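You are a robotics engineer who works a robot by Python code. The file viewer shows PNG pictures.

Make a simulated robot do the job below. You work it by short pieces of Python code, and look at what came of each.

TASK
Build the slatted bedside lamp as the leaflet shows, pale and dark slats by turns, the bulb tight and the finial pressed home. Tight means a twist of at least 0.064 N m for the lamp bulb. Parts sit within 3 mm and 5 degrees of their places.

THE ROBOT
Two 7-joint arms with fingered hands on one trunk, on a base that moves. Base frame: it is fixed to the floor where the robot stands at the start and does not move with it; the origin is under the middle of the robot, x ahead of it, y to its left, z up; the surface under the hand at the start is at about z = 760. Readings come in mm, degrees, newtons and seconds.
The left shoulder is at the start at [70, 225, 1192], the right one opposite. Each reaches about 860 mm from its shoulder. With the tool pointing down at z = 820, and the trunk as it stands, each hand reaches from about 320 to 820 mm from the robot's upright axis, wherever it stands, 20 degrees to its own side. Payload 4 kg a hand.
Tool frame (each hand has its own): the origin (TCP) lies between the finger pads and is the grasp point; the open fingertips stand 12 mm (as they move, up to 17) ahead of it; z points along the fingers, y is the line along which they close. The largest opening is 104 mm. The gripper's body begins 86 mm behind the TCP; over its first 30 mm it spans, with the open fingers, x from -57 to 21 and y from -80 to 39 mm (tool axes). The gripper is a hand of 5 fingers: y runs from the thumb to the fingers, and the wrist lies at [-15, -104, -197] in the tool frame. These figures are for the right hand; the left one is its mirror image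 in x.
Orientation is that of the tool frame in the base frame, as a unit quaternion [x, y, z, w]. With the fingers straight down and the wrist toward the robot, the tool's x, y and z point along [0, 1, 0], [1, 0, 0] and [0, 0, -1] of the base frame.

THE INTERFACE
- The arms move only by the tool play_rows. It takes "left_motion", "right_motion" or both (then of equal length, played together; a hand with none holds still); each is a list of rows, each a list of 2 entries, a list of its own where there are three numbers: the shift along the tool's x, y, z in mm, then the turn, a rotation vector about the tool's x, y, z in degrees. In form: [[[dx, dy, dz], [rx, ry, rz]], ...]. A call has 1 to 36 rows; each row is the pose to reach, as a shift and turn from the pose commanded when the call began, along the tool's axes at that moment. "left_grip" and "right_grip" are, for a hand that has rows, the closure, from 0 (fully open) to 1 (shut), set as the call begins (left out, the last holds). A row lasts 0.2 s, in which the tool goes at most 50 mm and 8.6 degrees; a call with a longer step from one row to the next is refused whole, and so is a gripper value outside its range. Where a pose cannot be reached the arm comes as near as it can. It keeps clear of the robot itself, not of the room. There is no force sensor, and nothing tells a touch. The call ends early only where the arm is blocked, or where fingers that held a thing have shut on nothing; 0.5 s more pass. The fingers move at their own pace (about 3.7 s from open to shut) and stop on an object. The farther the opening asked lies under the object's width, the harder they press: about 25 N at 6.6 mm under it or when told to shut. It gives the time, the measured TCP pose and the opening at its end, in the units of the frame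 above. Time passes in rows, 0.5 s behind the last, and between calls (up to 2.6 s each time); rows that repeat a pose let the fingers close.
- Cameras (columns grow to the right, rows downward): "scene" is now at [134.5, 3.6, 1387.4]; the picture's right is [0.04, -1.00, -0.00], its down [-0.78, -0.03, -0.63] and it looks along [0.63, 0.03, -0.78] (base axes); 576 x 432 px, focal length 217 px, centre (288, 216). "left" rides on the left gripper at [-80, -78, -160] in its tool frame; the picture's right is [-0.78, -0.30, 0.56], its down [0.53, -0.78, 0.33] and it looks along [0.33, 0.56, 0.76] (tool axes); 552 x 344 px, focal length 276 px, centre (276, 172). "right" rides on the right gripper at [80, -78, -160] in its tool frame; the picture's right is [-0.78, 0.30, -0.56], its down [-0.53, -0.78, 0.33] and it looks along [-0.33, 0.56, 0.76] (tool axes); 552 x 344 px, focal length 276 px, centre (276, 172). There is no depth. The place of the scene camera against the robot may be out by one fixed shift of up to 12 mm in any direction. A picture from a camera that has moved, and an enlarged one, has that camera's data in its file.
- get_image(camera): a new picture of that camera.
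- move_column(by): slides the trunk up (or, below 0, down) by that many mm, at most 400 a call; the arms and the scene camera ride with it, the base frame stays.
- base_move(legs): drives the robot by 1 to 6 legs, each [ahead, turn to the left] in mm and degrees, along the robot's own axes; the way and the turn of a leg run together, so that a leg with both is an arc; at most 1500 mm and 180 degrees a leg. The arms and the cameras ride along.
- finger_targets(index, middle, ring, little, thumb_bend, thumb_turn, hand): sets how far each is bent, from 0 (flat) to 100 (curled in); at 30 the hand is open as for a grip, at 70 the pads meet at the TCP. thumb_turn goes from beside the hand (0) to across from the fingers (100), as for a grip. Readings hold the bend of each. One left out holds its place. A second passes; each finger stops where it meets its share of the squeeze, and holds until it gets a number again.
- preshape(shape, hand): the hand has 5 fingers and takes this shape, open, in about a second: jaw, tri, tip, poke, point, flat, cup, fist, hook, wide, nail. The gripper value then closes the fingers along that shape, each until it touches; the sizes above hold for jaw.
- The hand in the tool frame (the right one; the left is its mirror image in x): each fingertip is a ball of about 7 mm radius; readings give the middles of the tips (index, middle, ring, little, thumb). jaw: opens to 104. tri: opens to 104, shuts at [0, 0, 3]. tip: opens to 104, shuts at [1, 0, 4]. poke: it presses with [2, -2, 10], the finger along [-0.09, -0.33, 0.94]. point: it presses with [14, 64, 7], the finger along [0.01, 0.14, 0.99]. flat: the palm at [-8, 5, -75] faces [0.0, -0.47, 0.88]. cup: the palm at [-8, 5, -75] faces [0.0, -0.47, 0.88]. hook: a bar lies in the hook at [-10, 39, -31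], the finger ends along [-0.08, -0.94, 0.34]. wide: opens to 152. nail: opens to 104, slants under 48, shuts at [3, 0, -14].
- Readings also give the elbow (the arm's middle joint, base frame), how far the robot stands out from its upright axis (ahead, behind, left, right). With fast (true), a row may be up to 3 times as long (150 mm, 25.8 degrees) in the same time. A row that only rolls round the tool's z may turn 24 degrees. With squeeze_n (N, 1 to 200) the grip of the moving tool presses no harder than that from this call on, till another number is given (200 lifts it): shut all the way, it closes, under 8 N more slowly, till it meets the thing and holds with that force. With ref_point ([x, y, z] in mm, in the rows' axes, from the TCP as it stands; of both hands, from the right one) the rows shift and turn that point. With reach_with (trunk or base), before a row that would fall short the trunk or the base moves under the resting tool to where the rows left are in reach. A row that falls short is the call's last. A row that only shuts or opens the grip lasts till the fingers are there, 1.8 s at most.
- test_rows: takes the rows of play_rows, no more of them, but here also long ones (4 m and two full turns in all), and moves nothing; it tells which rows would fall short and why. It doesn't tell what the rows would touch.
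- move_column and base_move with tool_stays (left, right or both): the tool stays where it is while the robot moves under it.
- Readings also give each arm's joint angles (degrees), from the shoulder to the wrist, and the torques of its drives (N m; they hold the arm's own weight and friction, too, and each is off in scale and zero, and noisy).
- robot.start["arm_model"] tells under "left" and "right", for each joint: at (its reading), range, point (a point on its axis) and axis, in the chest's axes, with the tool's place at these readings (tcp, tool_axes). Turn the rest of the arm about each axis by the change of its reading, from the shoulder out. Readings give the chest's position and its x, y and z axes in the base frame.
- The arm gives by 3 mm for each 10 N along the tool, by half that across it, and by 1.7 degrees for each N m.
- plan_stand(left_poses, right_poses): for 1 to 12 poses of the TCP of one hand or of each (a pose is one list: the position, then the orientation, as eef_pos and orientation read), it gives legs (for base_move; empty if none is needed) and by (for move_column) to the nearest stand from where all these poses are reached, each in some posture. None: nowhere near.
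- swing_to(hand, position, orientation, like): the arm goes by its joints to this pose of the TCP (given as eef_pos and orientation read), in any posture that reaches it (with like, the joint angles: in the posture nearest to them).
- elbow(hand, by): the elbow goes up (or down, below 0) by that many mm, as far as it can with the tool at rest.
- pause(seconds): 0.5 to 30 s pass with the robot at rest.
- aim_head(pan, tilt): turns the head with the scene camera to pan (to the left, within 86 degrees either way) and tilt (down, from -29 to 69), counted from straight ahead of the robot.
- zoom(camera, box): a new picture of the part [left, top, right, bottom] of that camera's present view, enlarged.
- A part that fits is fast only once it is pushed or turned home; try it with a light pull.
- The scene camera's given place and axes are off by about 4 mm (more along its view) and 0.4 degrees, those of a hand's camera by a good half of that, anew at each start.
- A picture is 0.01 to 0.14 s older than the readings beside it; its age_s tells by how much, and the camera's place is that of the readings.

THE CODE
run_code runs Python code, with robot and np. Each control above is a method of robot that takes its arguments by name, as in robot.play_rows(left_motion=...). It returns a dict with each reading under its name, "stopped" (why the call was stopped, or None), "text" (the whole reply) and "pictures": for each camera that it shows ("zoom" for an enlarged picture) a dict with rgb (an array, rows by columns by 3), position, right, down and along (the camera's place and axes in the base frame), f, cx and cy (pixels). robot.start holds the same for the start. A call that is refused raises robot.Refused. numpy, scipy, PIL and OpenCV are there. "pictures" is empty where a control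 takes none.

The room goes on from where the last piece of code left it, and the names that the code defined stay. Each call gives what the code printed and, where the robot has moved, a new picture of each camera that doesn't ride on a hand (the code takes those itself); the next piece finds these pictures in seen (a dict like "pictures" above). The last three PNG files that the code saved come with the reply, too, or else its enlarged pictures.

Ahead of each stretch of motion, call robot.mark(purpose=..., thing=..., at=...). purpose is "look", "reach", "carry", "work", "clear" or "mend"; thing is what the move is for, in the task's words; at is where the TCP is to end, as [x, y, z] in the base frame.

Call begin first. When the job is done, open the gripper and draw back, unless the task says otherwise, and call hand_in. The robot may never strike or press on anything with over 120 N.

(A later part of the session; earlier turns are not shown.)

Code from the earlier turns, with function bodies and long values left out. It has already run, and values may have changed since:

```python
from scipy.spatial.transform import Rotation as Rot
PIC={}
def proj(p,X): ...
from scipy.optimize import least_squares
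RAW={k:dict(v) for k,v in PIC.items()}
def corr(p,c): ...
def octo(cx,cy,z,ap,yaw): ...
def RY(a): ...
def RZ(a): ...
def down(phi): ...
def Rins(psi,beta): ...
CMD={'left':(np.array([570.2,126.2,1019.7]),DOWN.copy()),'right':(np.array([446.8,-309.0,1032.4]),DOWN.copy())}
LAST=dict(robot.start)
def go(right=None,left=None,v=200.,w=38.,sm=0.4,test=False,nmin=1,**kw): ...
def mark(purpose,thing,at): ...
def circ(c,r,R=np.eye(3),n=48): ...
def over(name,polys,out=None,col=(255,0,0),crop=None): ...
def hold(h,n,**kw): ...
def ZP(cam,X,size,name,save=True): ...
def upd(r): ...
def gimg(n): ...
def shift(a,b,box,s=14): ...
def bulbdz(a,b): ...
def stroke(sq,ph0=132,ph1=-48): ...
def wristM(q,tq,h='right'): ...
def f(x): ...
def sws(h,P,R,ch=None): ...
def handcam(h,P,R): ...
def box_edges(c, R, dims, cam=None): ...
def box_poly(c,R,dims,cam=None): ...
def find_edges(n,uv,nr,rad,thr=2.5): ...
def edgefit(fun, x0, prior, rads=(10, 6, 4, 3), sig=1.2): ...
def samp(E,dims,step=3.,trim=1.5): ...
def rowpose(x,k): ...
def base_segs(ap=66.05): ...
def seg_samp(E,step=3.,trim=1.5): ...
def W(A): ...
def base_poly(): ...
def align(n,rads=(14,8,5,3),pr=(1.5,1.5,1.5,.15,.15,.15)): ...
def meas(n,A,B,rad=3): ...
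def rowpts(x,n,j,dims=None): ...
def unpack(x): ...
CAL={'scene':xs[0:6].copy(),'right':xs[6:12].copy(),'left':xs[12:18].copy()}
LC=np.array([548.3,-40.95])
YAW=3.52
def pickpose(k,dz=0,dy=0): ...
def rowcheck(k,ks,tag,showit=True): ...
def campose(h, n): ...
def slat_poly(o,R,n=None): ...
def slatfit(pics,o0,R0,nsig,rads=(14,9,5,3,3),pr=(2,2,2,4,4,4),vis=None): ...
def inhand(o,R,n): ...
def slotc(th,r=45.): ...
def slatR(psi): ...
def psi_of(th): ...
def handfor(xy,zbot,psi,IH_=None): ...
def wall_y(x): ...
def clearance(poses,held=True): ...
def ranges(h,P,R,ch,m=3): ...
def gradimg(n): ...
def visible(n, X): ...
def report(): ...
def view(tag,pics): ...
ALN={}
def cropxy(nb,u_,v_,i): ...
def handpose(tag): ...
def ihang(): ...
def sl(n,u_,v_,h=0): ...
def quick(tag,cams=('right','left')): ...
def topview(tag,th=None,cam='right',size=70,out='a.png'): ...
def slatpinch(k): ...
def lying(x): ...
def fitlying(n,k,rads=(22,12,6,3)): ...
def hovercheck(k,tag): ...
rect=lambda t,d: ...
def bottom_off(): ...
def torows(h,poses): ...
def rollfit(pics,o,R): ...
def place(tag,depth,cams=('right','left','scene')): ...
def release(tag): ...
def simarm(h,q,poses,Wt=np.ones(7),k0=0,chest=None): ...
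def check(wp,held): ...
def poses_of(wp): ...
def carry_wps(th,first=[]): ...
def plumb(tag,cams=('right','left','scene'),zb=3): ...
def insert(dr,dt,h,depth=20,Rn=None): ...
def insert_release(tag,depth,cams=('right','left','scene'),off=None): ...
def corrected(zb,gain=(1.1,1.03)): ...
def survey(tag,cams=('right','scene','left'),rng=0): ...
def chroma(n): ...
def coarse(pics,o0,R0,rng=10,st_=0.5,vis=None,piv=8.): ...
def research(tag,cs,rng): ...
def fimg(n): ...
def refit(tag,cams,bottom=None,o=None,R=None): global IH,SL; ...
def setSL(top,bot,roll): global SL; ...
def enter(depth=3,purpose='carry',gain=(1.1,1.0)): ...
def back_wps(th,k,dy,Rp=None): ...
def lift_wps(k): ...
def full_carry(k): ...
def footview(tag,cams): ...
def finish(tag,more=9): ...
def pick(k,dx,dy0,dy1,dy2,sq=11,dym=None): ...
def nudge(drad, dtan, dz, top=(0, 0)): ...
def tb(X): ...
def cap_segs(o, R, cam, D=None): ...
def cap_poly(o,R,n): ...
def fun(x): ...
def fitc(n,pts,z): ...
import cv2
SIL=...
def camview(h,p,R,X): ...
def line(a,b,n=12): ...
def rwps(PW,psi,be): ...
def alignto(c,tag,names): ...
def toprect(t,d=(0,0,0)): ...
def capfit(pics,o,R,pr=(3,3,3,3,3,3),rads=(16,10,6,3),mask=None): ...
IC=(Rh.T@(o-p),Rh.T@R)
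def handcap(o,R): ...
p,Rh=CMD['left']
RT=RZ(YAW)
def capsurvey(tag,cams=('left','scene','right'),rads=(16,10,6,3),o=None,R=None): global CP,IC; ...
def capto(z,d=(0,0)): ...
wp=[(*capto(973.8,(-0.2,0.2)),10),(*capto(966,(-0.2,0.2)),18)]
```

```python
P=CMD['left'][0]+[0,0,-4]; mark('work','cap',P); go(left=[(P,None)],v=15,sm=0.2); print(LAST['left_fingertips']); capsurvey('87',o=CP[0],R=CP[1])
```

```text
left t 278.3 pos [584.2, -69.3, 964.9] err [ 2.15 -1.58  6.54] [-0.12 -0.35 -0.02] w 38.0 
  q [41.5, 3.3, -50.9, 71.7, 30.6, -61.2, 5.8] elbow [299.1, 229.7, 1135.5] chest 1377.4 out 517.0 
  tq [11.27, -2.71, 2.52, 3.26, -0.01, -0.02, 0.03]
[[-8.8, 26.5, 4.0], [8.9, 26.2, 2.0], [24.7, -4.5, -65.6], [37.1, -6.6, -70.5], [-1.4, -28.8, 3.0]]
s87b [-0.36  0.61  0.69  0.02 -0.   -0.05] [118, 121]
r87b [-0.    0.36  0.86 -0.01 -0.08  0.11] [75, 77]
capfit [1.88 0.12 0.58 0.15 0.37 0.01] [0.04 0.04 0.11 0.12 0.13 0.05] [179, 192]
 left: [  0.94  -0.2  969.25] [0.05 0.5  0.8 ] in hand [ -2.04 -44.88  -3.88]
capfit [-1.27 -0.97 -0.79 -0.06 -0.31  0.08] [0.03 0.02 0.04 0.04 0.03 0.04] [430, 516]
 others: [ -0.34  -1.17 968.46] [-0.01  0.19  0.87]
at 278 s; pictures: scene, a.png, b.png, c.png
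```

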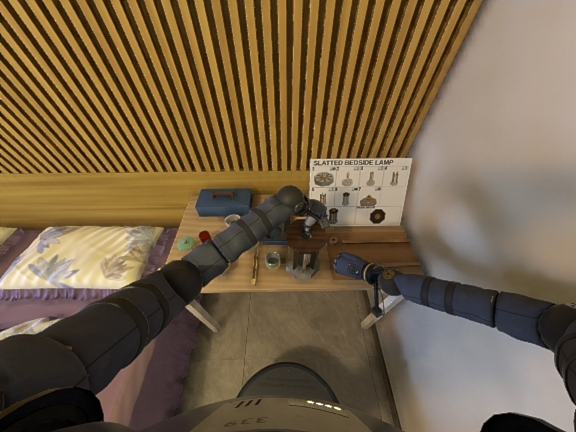

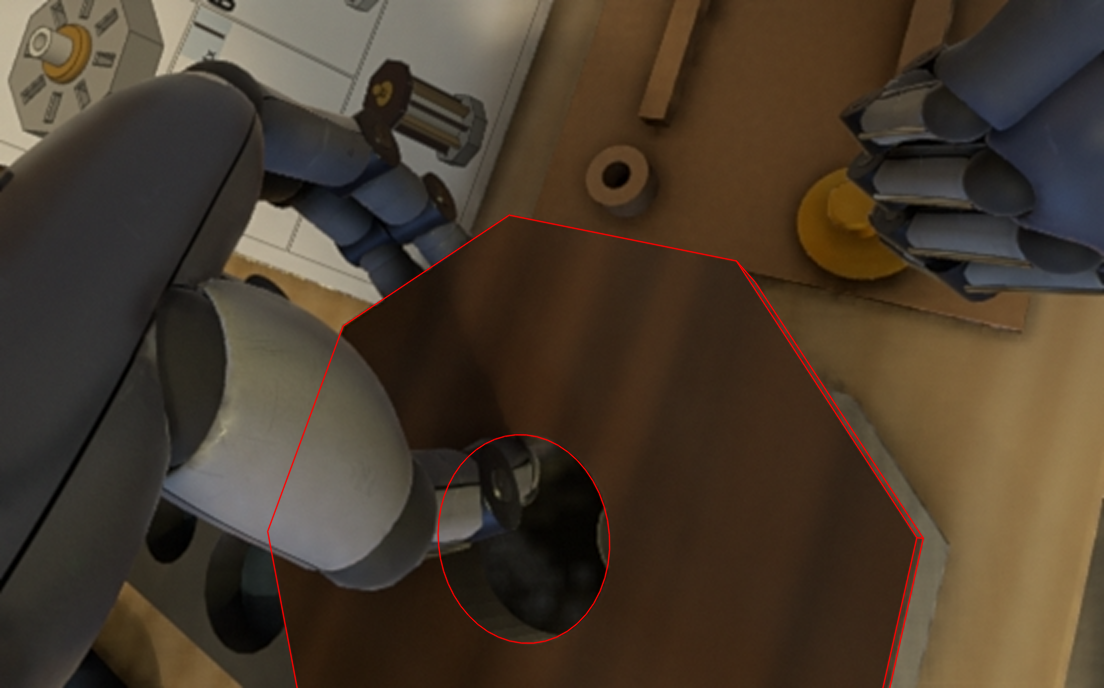

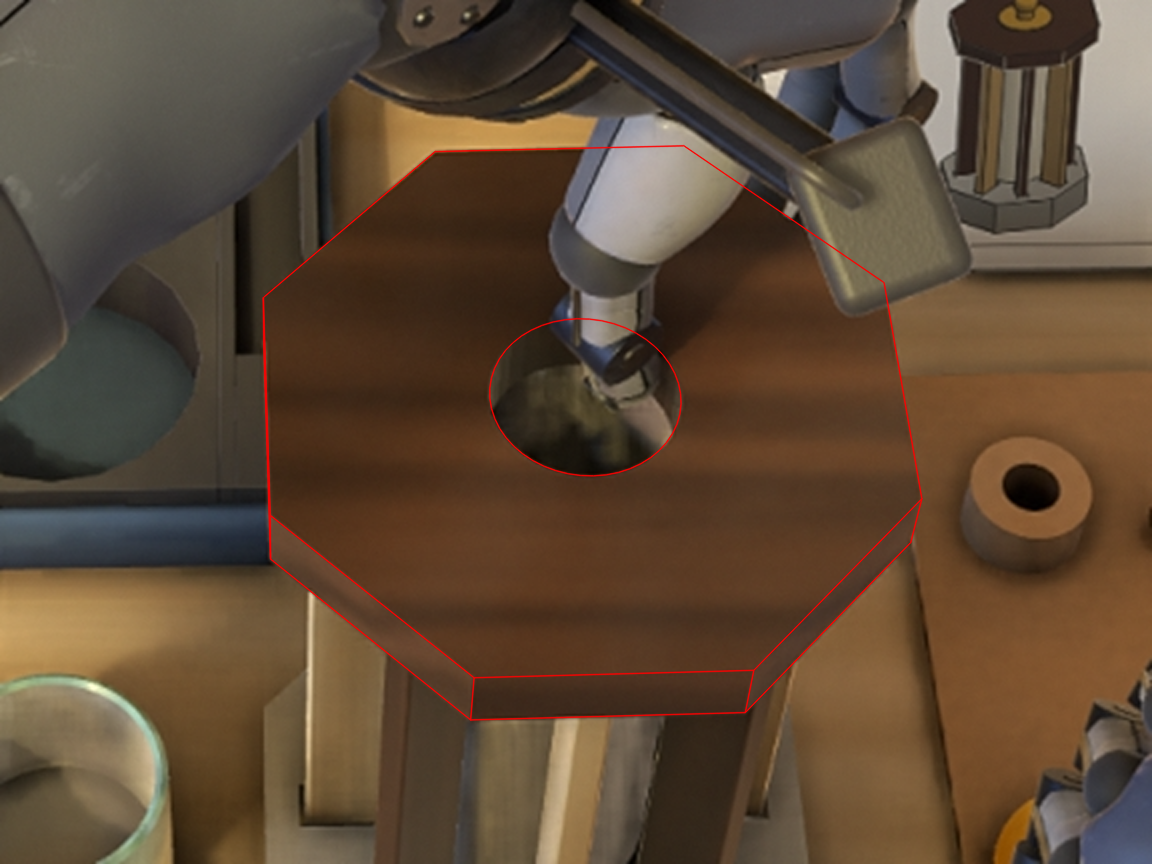

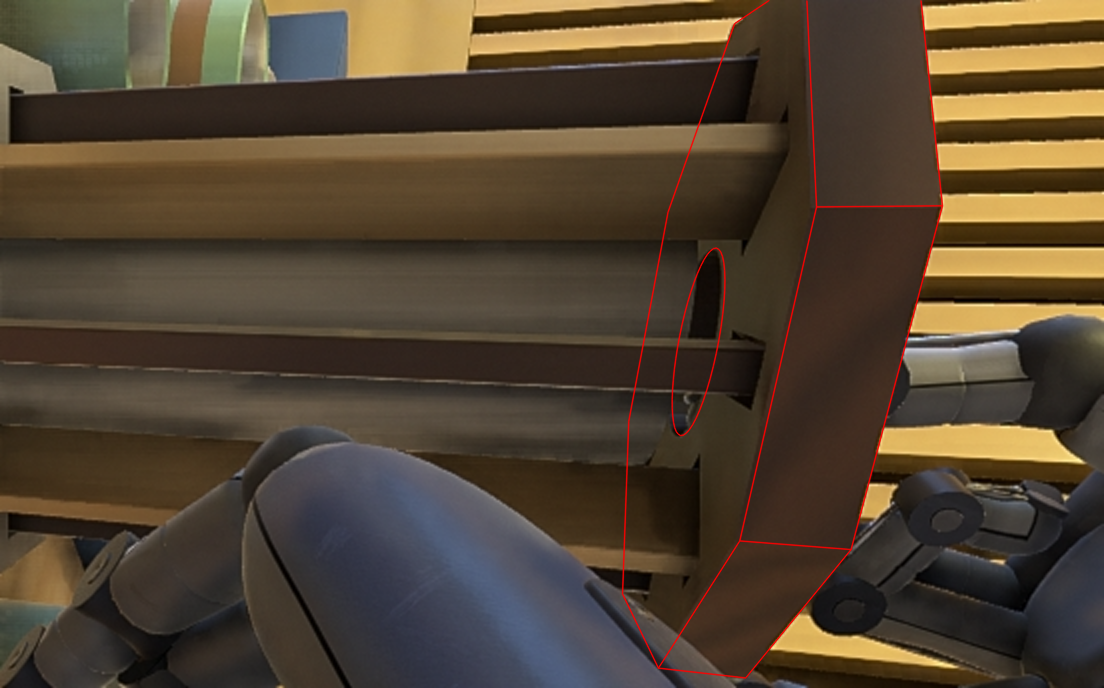

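```python
ZP('right',[543.5,-181.5,780],62,'r88'); ZP('left',[543.5,-181.5,780],62,'l88')
SILL=SIL.copy(); SILL[:,0]=1104-SILL[:,0]
Xs=np.array([v for z in (952,995) for v in octo(*LC,z,66,YAW).values()]); res=[]
for psi in (0,10,20,30,40):
  for be in (10,20,30,40):
    for x in (460,490,520,550):
      for y in (140,170,200):
        for z in (900,930,960):
            p=np.array([x,y,z],float); R=RZ(psi)@RY(-be)@down(-90); uv,cp=camview('left',p,R,Xs)
            m=min(min(-cv2.pointPolygonTest(SILL,(float(a),float(b)),True),a,1104-a,b,688-b) for a,b in uv)
            if m>0 and cp[2]<1040: res.append((round(np.degrees(Rot.from_matrix(R@CMD['left'][1].T).magnitude())),round(m),psi,be,x,y,z,cp.round().tolist()))
for r_ in sorted(res)[:16]: print(r_)
```

```text
(53, 8, 0, 20, 460, 200, 900, [330.0, 278.0, 1023.0])
(57, 2, 0, 30, 490, 200, 900, [341.0, 278.0, 999.0])
at 278 s; pictures: r88.png, l88.png
```

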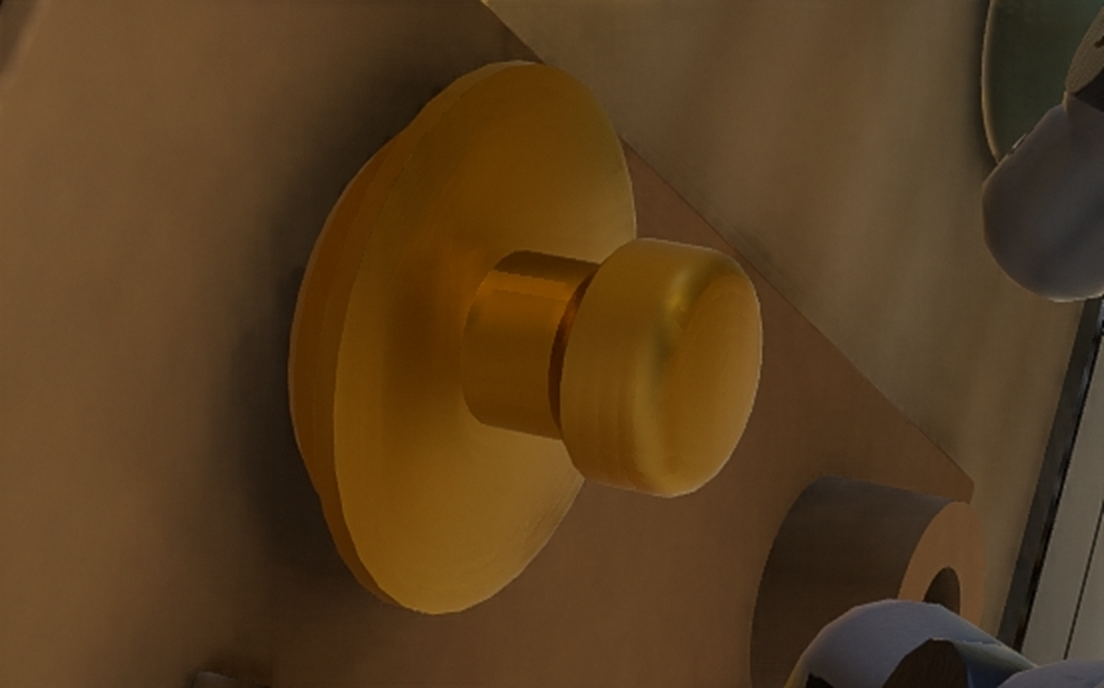

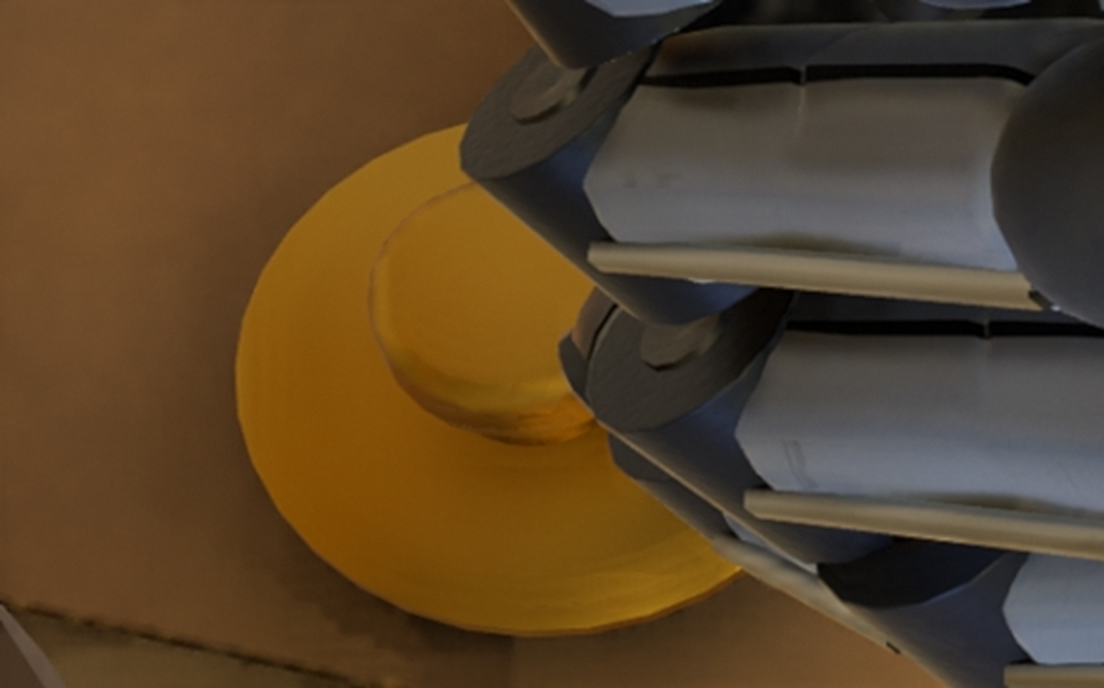

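```python
PIC['r88']=corr(corr(RAW['r88'],CAL['right']),ALN['right']); PIC['s70']=corr(corr(RAW['s70'],CAL['scene']),ALN['scene'])
obs={'dtop':{'r88':[(334,400),(346,300),(375,215),(445,613),(400,595),(350,520),(520,570),(570,500),(635,220),(620,140),(580,85),(530,62),(460,92)],'l88':[(236,370),(270,258),(350,180),(440,130),(270,485),(350,568)],'s70':[(978,690),(1000,635),(1040,610)]},
 'dbot':{'r88':[(325,510),(345,560),(370,590),(420,112),(455,80)],'s70':[(1010,755),(1050,777),(1100,781),(1140,768)]},
 'plug':{'r88':[(289,370),(296,300),(322,225),(365,162),(297,440),(310,478)]},
 'neck':{'r88':[(463,370),(470,320),(490,275),(468,410)]},
 'kbot':{'r88':[(560,400),(570,335),(598,272),(566,450),(630,242)]},
 'ktop':{'r88':[(762,340),(752,410),(720,465),(752,285)],'s70':[(1088,614),(1060,624),(1118,624)],'l88':[(372,290),(400,225),(450,190)]}}
x0=np.array([543.5,-181.5, 24,773, 24,770, 19.5,762, 7.3,776, 10.3,787, 9,796]); aa=np.linspace(0,2*np.pi,1441)
def rs(x):
    r=[]
    for i,(k,D) in enumerate(obs.items()):
        X=np.c_[x[0]+x[2+2*i]*np.cos(aa),x[1]+x[2+2*i]*np.sin(aa),0*aa+x[3+2*i]]
        for n,pts in D.items():
            uv=proj(n,X).astype(np.float64)
            for q in pts:
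                j=np.argmin(np.linalg.norm(uv[:-1]-q,axis=1)); t=uv[j+1]-uv[j]; t/=np.linalg.norm(t); e=q-uv[j]; r.append((t[0]*e[1]-t[1]*e[0])*np.linalg.norm(PIC[n]['position']-X[j])/(2*PIC[n]['f'])*(0.4 if n[0]=='l' else 1))
    return np.r_[r,(x[2]-x[4])*2]
s=least_squares(rs,x0); print(s.x[:2],dict(zip(obs,s.x[2:].reshape(-1,2).round(1).tolist())),np.abs(s.fun).max(),s.fun.std()); FX=s.x
pol=[circ(np.r_[FX[:2],z],r,np.eye(3)) for r,z in FX[2:].reshape(-1,2)]
over('r88',pol,'a.png'); over('l88',pol,'b.png')
```

```text
[ 545.04 -181.46] {'dtop': [24.8, 773.3], 'dbot': [24.7, 771.3], 'plug': [18.0, 763.7], 'neck': [9.2, 775.6], 'kbot': [10.8, 786.4], 'ktop': [11.0, 794.5]} 1.0183089111302859 0.2891558706551026
at 278 s; pictures: a.png, b.png
```

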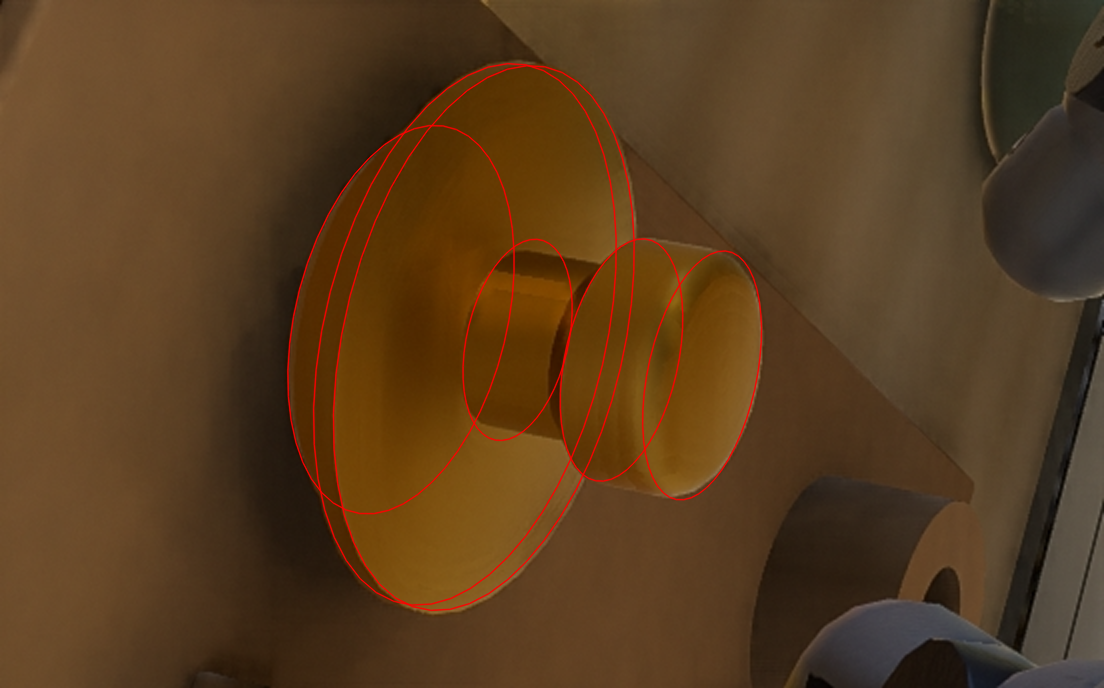

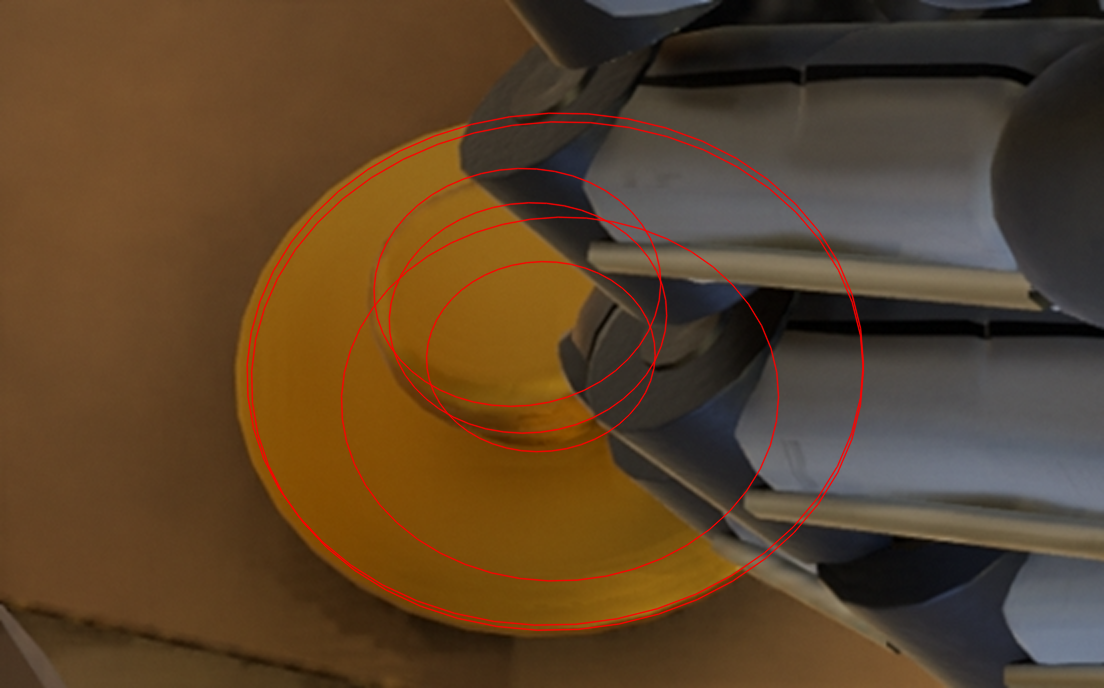

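```python
FC=FX[:2].copy(); RF=down(82); PF=np.r_[FC,793.3]-RF@[0,0.5,0]
p,Rh=CMD['left']; RL=RZ(0)@RY(-25)@down(-90)
lw=[(p+[0,0,7],None,12),(p+[0,0,45],None,120),([530,60,1005],RZ(28)@RY(-10)@down(-90)),([490,180,960],RZ(6)@RY(-22)@down(-90)),([478,200,903],RL)]
rw=[(PF+[-4,-2,40],Rins(-8,8)),(PF+[0,0,18],RF,100)]
ps=go(right=rw,left=lw,v=220,test=True); print(clearance(ps['right'],False))
o_=simarm('right',LAST['right_joint angles'],ps['right']); print(o_[-1],[round(a[1][1]) for a in o_]); print([a[0].round().tolist() for a in o_[::3]])
ol=simarm('left',LAST['left_joint angles'],ps['left']); print(ol[-1]); print(np.array([a[0] for a in ps['left']]).round().T)
```

```text
15 every row is in reach
left fingertips at the last pose, as now bent (base frame): [[473.0, 173.0, 897.0], [488.0, 173.0, 905.0], [474.0, 203.0, 974.0], [483.0, 205.0, 983.0], [480.0, 228.0, 901.0]]
right fingertips at the last pose, as now bent (base frame): [[547.0, -161.0, 809.0], [552.0, -186.0, 861.0], [568.0, -192.0, 868.0], [579.0, -194.0, 875.0], [541.0, -203.0, 810.0]]
{'lamp': (68, 14), 'base': (43, 14), 'finial': (2, 14), 'cupA': (96, 14), 'cupB': (191, 14), 'holder': (85, 14), 'slat180': (87, 7), 'slat0': (97, 14), 'slat90': (132, 14), 'slat270': (42, 13), 'slat45': (124, 13), 'slat315': (62, 14), 'slat135': (118, 7), 'slat225': (55, 8), 'wall': (193, 14), 'leaf': (171, 14), 'rack': (17, 14)}
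(array([  64.93,   24.56, -125.32,   46.03,  -14.15,   37.34,   71.99]), array([ 342.93, -347.22, 1236.66])) [-449, -449, -447, -444, -438, -431, -423, -414, -404, -394, -381, -368, -357, -350, -347]
[[40.0, 46.0, -91.0, 84.0, -43.0, -8.0, 47.0], [51.0, 45.0, -103.0, 82.0, -33.0, -5.0, 50.0], [64.0, 40.0, -118.0, 76.0, -23.0, 5.0, 58.0], [69.0, 34.0, -125.0, 66.0, -18.0, 19.0, 67.0], [66.0, 26.0, -125.0, 50.0, -15.0, 34.0, 72.0]]
(array([ 22.62,  51.54, -52.42,  97.58,  77.24, -36.71, -76.74]), array([ 164.76,  473.67, 1180.87]))
[[ 582.  582.  582.  582.  582.  576.  562.  546.  531.  519.  507.  496.  486.  480.  478.]
 [ -68.  -68.  -68.  -68.  -67.  -52.  -19.   20.   58.   94.  129.  162.  186.  197.  200.]
 [ 959.  961.  963.  969.  986. 1000. 1004. 1004. 1002.  992.  979.  964.  937.  911.  903.]]
at 278 s; pictures: scene
```

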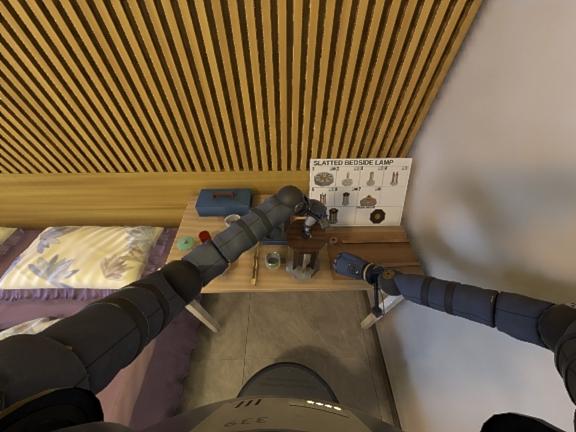

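```python
NAME='finial'; mark('reach','finial',rw[-1][0]); upd(robot.preshape(shape='tri',hand='right'))
lw[1]=(p+[0,0,50],None,120); lw[2]=([530,60,1010],lw[2][1])
go(right=rw,left=lw,v=220,left_grip=0.44,right_grip=0.62); print(LAST['right_fingertips'])
FPROF=np.array([(19.5,-9.3),(24.8,0),(24.8,2),(10.9,15.1),(10.9,23.2)])
def fin_poly(o,R): return [circ(o+R[:,2]*z,r,R) for r,z in FPROF]
ZP('right',[*FC,780],80,'r89',False); over('r89',fin_poly(np.r_[FC,771.3],np.eye(3)),'a.png')
for c in ('left','scene'): ZP(c,[*LC,958],150,c[0]+'89',False); alignto(c,'89',[c[0]+'89'])
CP=capfit(['l89','s89'],*CP); print(CP[0]-[*LC,0],Rot.from_matrix(CP[1]@RT.T).as_rotvec(degrees=True))
over('l89',cap_poly(*CP,'l89'),'b.png'); over('s89',cap_poly(*CP,'s89'),'c.png')
```

```text
right t 282.8 pos [544.3, -180.4, 812.4] err [-0.67  1.56  1.1 ] [-0.34  0.02  0.09] w 39.1 
  q [65.6, 24.3, -126.8, 46.6, -12.8, 36.8, 71.5] elbow [347.1, -347.0, 1237.7] chest 1376.9 out 421.0 
  tq [19.21, 2.95, 3.06, -1.61, 0.24, 0.18, 0.13]
left t 282.8 pos [479.8, 200.1, 901.3] err [ 1.8  0.1 -1.7] [-0.27  0.18  0.17] w 58.0 
  q [23.3, 51.6, -53.5, 97.2, 77.9, -36.0, -76.9] elbow [165.5, 475.5, 1182.1] chest 1376.9 out 421.0 
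  tq [10.17, 5.41, 6.26, 4.77, 0.33, 0.54, 0.15]
[[7.7, 26.9, 4.0], [-8.8, 27.7, 3.8], [-24.6, -7.4, -55.6], [-36.4, -9.1, -62.1], [-0.1, -26.9, 3.4]]
l89b [ 1.31 -0.38 -0.76 -0.05 -0.1   0.11] [108, 120]
s89b [-0.59  0.07  0.49 -0.02  0.03  0.03] [136, 140]
capfit [-0.43  1.36  0.26  0.06 -0.29 -0.87] [0.03 0.02 0.02 0.02 0.02 0.03] [685, 742]
[ -0.76   0.2  968.72] [ 0.05 -0.1   0.01]
at 283 s; pictures: scene, a.png, b.png, c.png
```

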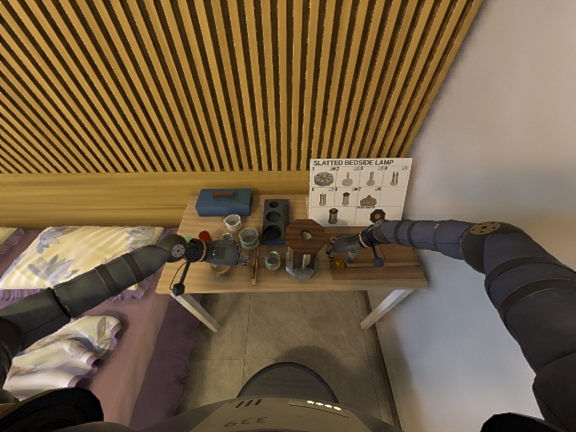

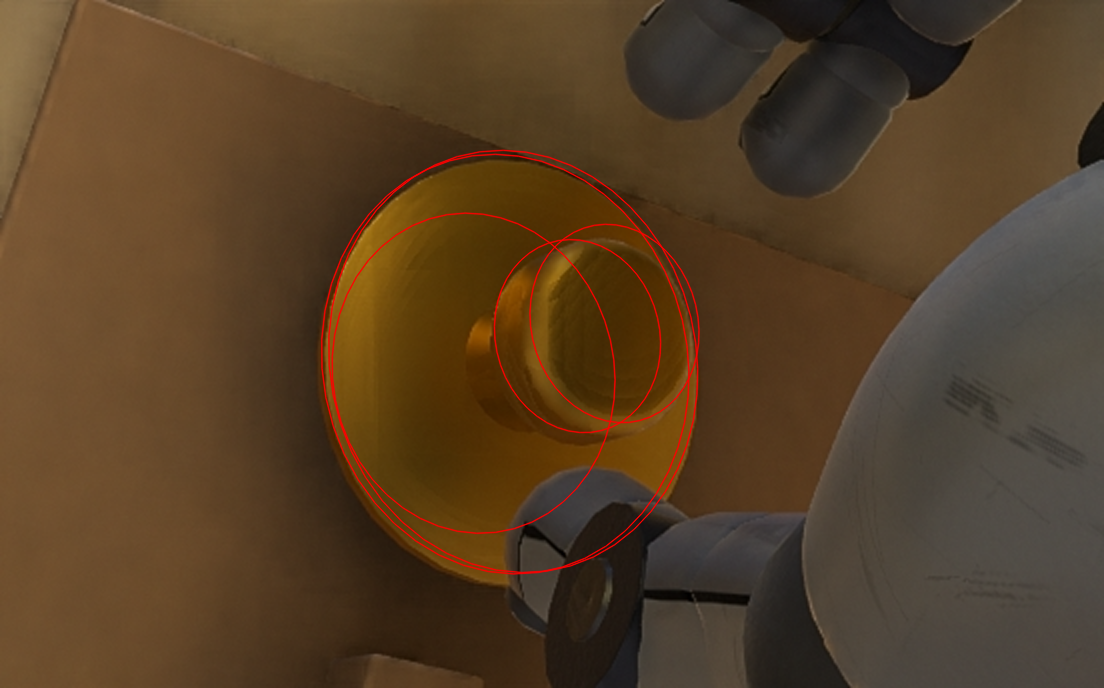

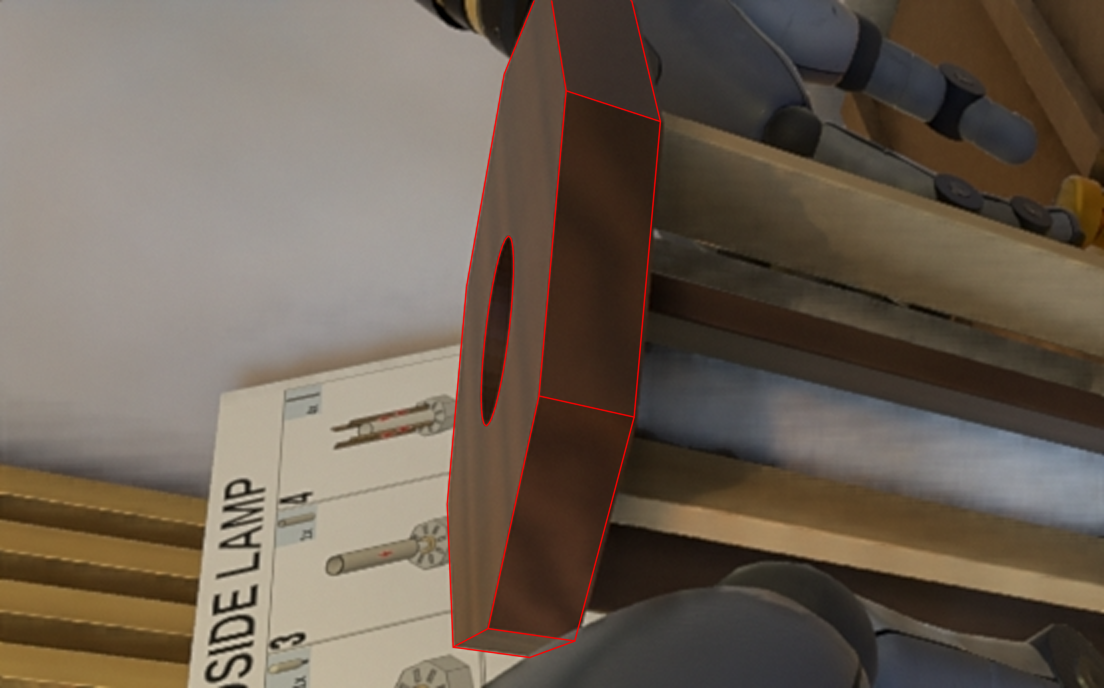

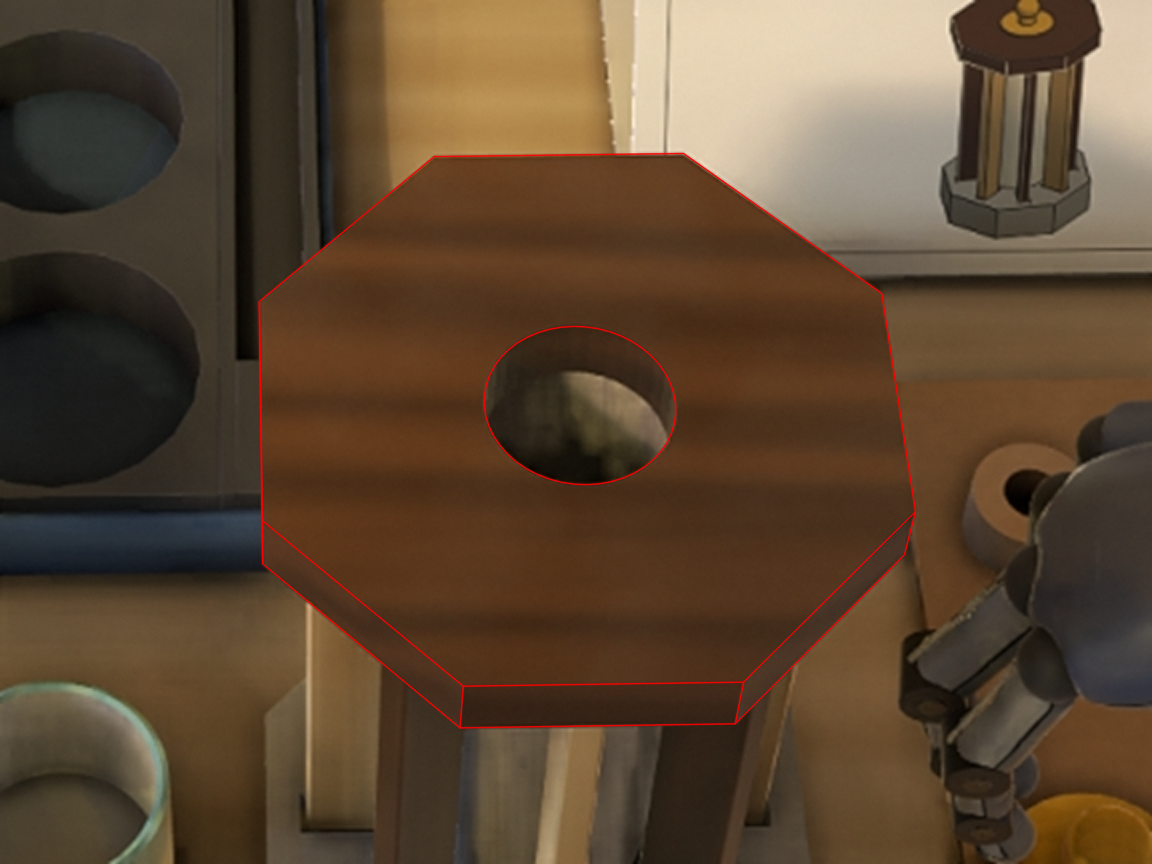

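```python
p,Rh=CMD['right']; P=p+[0.5,-3.0,-18.9]; mark('reach','finial',P)
go(right=[(P,None,45)],sm=0.2,quiet=True)
hold('right',3,right_grip=1.0,squeeze_n=20); print(LAST['right_fingertips'])
ZP('right',[*FC,780],80,'r90',False); over('r90',fin_poly(np.r_[545.5,-182.5,771.3],np.eye(3))[1:3],'a.png'); ZP('scene',[*FC,785],80,'s90')
```

```text
right t 285.9 pos [544.4, -183.9, 794.0] err [-1.07  1.06  1.6 ] [-0.35 -0.09  0.09] w 10.9 
  q [61.8, 22.1, -125.0, 39.7, -12.1, 39.5, 69.2] elbow [339.4, -335.3, 1219.2] chest 1376.9 out 407.0 
  tq [18.34, 2.55, 2.85, -1.91, 0.34, 0.28, 0.08]
[[8.7, 11.7, 4.1], [-9.3, 12.2, 3.7], [-24.9, -7.0, -63.0], [-37.2, -7.0, -68.4], [0.7, -14.8, 2.9]]
at 286 s; pictures: scene, a.png, s90.png
```

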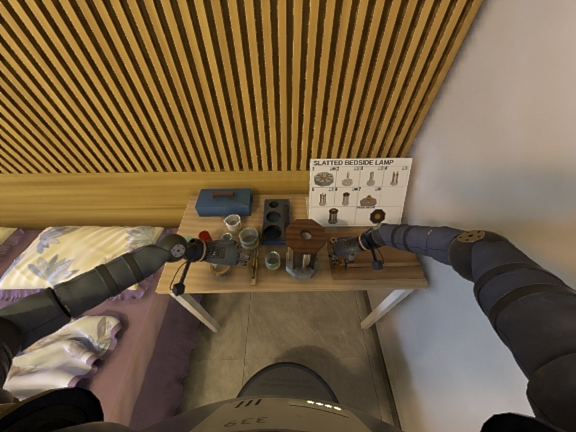

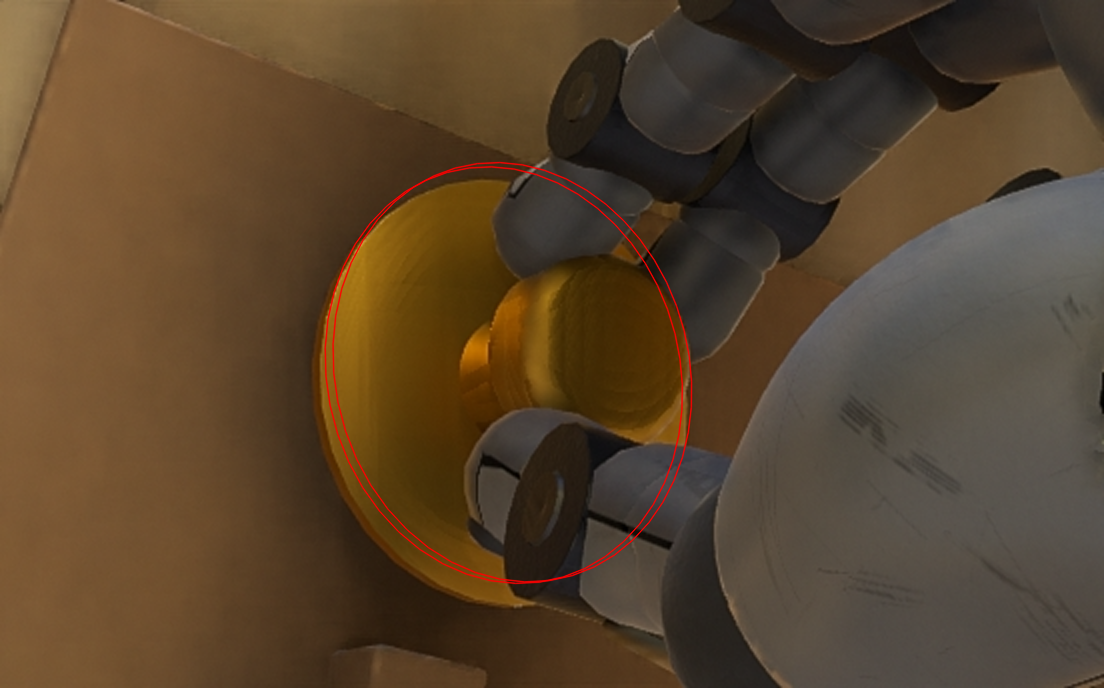

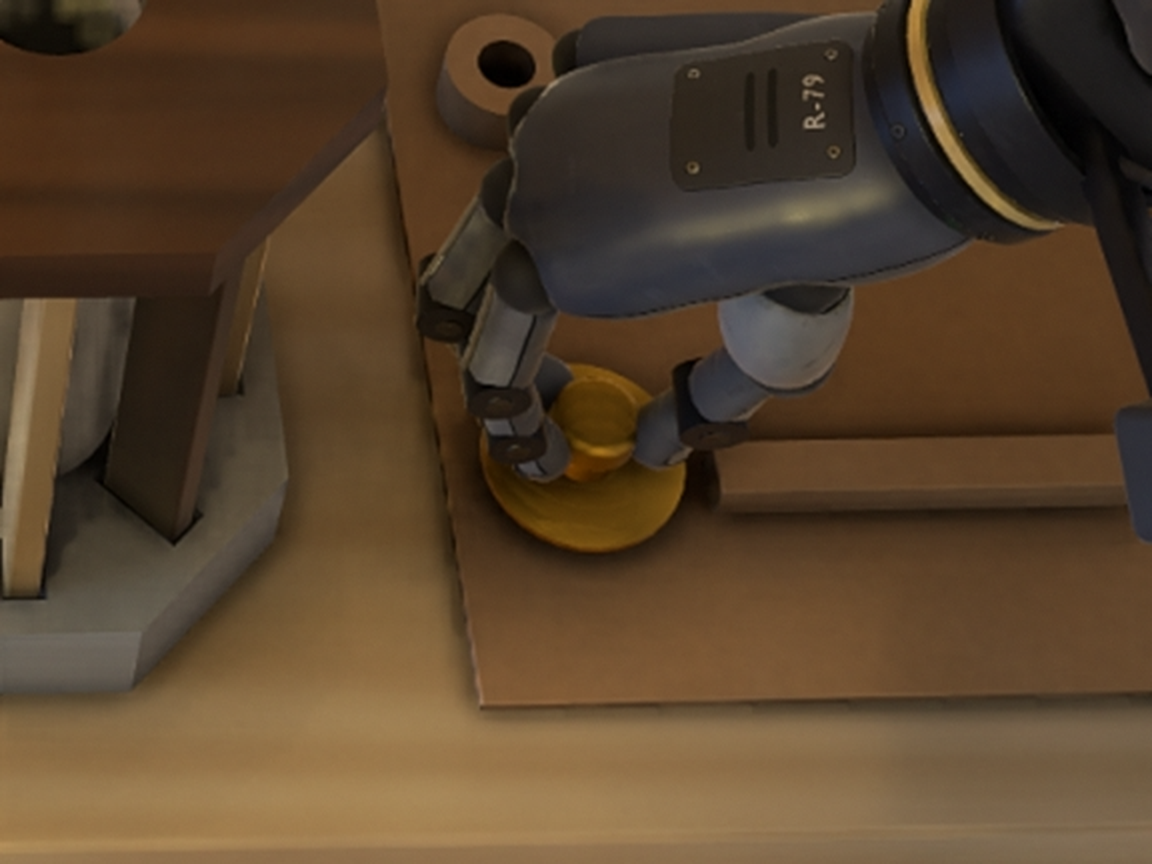

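```python
p,Rh=CMD['right']; HC=CP[0][:2].copy()
wp=[(p+[0,0,25],None,100),([546,-182,985],None),([547,-150,1026],None),([547.5,-60,1026],None),([*(HC+[0.5,0]),1006],None,70)]
ps=go(right=wp,v=220,test=True)['right']; print(np.array([a[0] for a in ps]).round().T)
o_=simarm('right',LAST['right_joint angles'],ps); print(o_[-1],min(a[1][1] for a in o_))
for q_,_ in ps:
    if q_[2]<1010 and np.linalg.norm(q_[:2]-HC)>15: assert q_[1]<(-160 if q_[2]<985 else -150), q_
mark('carry','finial',wp[-1][0]); go(right=wp,v=220); print(LAST['right_fingertips'])
def finview(tag,size=75):
    for c in ('left','scene','right'):
        ZP(c,[*HC,980],size,c[0]+tag,False)
        if c!='right': alignto(c,tag,[c[0]+tag])
        over(c[0]+tag,[circ(CP[0],19.8,np.eye(3))],c[0]+'.png')
finview('91')
```

```text
13 every row is in reach
right fingertips at the last pose, as now bent (base frame): [[540.0, -27.0, 1004.0], [558.0, -29.0, 1004.0], [571.0, -51.0, 1072.0], [582.0, -52.0, 1077.0], [546.0, -55.0, 1005.0]]
[[ 545.  545.  546.  546.  546.  546.  546.  547.  547.  548.  548.  548.  548.]
 [-185. -185. -184. -184. -183. -180. -165. -133.  -94.  -64.  -49.  -43.  -41.]
 [ 797.  812.  844.  884.  926.  967. 1003. 1022. 1026. 1022. 1015. 1008. 1006.]]
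(array([  98.76,   17.55, -139.44,   80.32,  -14.63,   22.95,  102.07]), array([ 386.94, -311.96, 1410.71])) -400.33274437276225
right t 288.8 pos [548.6, -37.5, 1006.0] err [0.56 3.25 0.  ] [0.12 0.11 0.09] w 10.9 
  q [94.2, 21.8, -130.0, 80.3, -35.1, 25.9, 116.6] elbow [383.0, -332.6, 1386.6] chest 1375.7 out 414.0 
  tq [20.42, 1.04, 5.48, -1.84, 0.13, -0.42, 0.12]
[[8.7, 11.7, 4.1], [-9.3, 12.2, 3.7], [-25.0, -4.1, -65.7], [-36.8, -5.6, -71.3], [0.7, -14.8, 2.9]]
l91b [ 0.89  0.1  -0.5   0.04 -0.03  0.09] [106, 109]
s91b [-0.32  0.23  0.62 -0.    0.01  0.01] [137, 141]
at 289 s; pictures: scene, l.png, s.png, r.png
```

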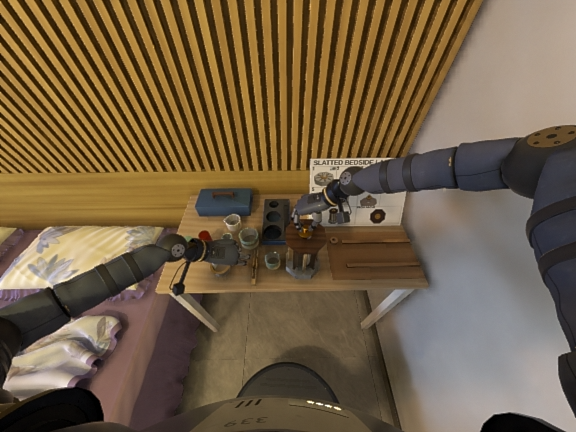

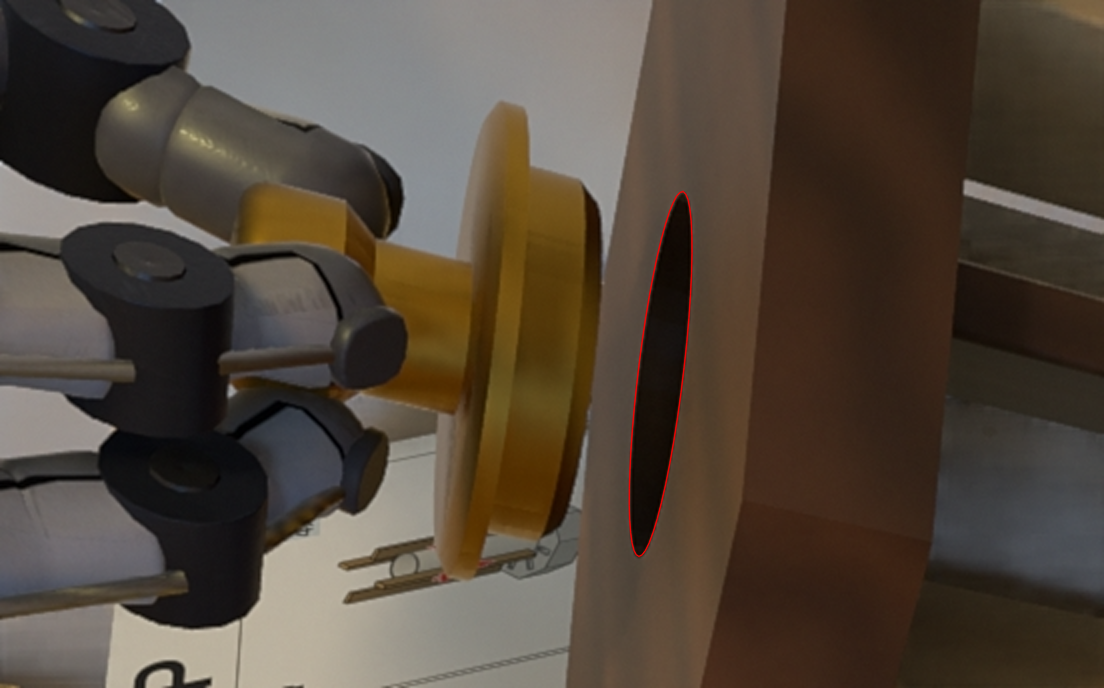

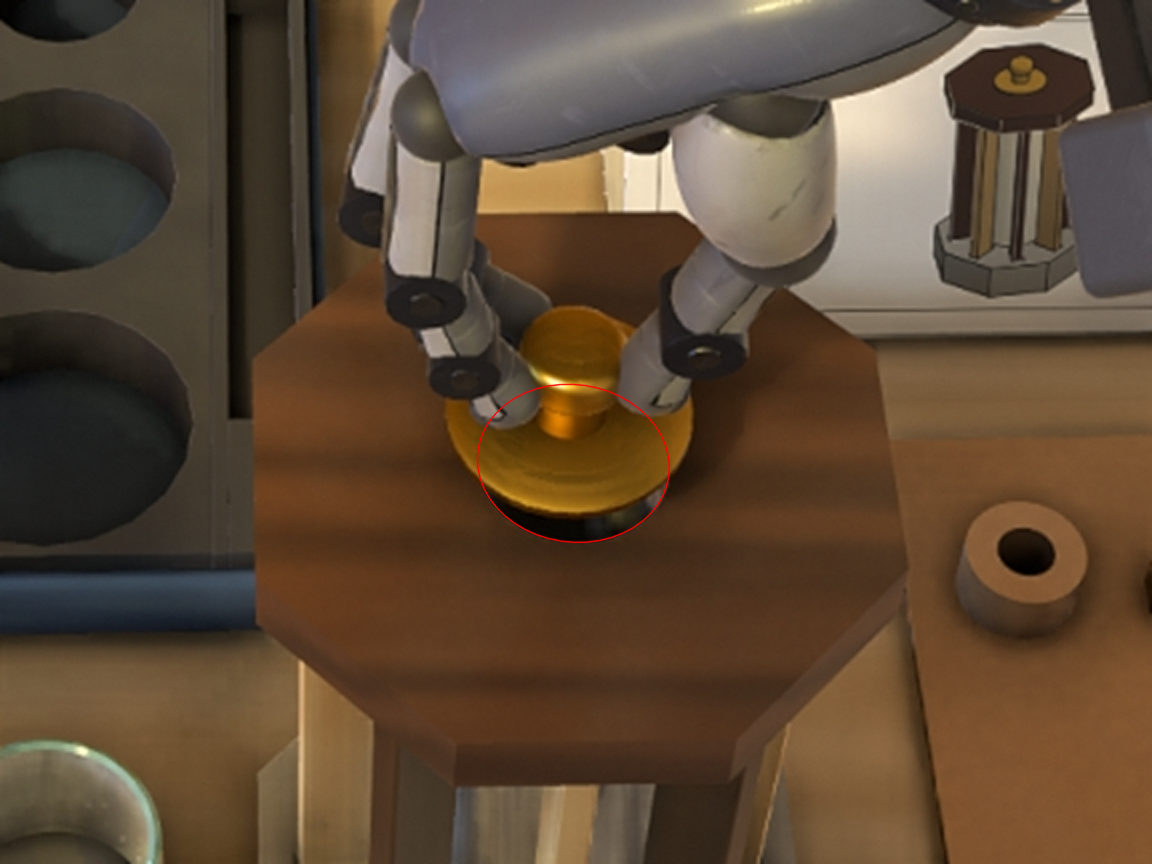

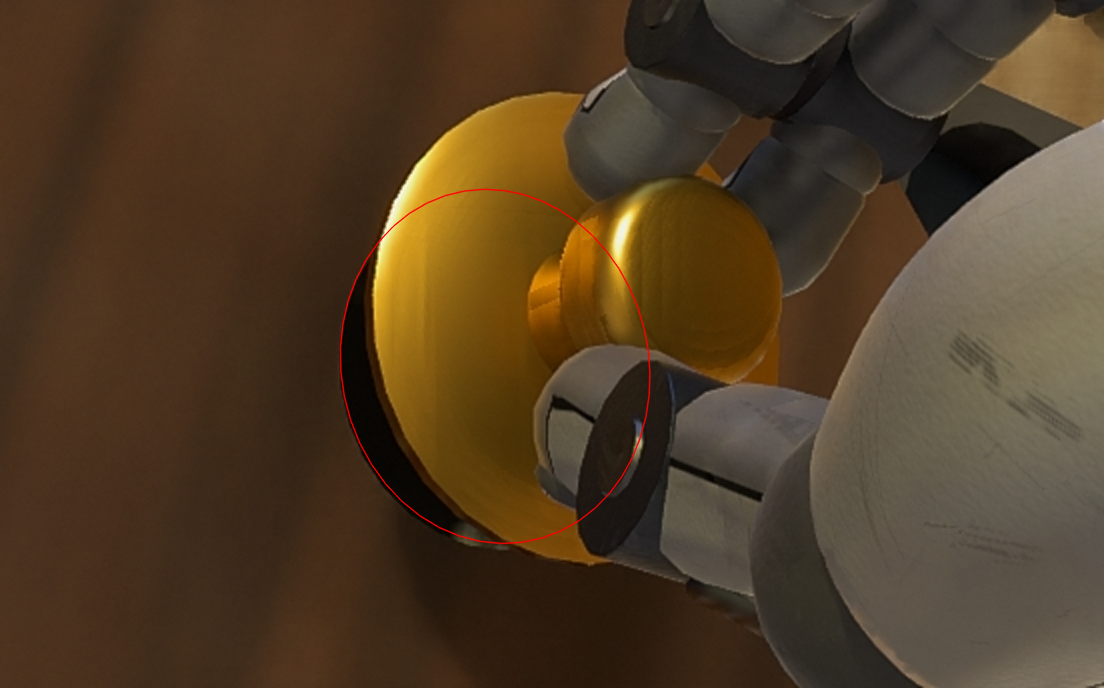

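```python
def ringres(n,X,pts):
    uv=proj(n,X); r=[]
    for q in pts:
        j=np.argmin(np.linalg.norm(uv[:-1]-q,axis=1)); t=uv[j+1]-uv[j]; t/=np.linalg.norm(t); e=q-uv[j]; r.append((t[0]*e[1]-t[1]*e[0])*np.linalg.norm(PIC[n]['position']-X[j])/(2*PIC[n]['f']))
    return r
ob={'dtop':{'l91':[(502,200),(495,330),(482,450),(473,510)],'r91':[(560,92),(500,102),(440,137),(400,190)]},
    'dbot':{'l91':[(528,150),(525,250),(515,360),(498,480),(484,550)],'s91':[(500,496),(540,514),(580,518),(630,510),(670,481),(690,445),(448,428),(465,465)],'r91':[(368,340),(392,435),(440,497),(490,533),(550,558)]},
    'pc':{'l91':[(586,220),(583,320),(570,430),(553,505)]},'pb':{'l91':[(602,240),(597,340),(583,440),(570,497)]}}
def rs(x):
    R=Rot.from_rotvec([x[3],x[4],0],degrees=True).as_matrix(); r=[]
    for k,(rr,z) in dict(dtop=(x[5],2),dbot=(x[5],0),pc=(19.7,x[6]),pb=(17.7,x[7])).items():
        X=x[:3]+np.c_[rr*np.cos(aa),rr*np.sin(aa),0*aa+z]@R.T
        for n,pts in ob[k].items(): r+=ringres(n,X,pts)
    uv=proj('l91',x[:3]+np.c_[x[5]*np.cos(aa),x[5]*np.sin(aa),0*aa+1]@R.T); r+=[(uv[:,1].min()-103)*0.2,(uv[:,1].max()-578)*0.2]
    return np.array(r)
s=least_squares(rs,[*HC,985,0,0,24.9,-6.5,-8.5]); x=s.x; print(x[:3]-CP[0],x[3:],s.fun.std(),np.abs(s.fun).max())
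FP=(x[:3],Rot.from_rotvec([x[3],x[4],0],degrees=True).as_matrix()); FPROF=np.array([(17.7,x[7]),(19.7,x[6]),(x[5],0),(x[5],2),(10.9,15.1),(10.9,23.2)])
for n,f in (('l91','a'),('s91','b'),('r91','c')): over(n,fin_poly(*FP),f+'.png')
```

```text
[-0.05  1.8  16.24] [-0.08  0.16 24.87 -6.1  -7.77] 0.17493773882361985 0.40715839049510294
at 289 s; pictures: a.png, b.png, c.png
```

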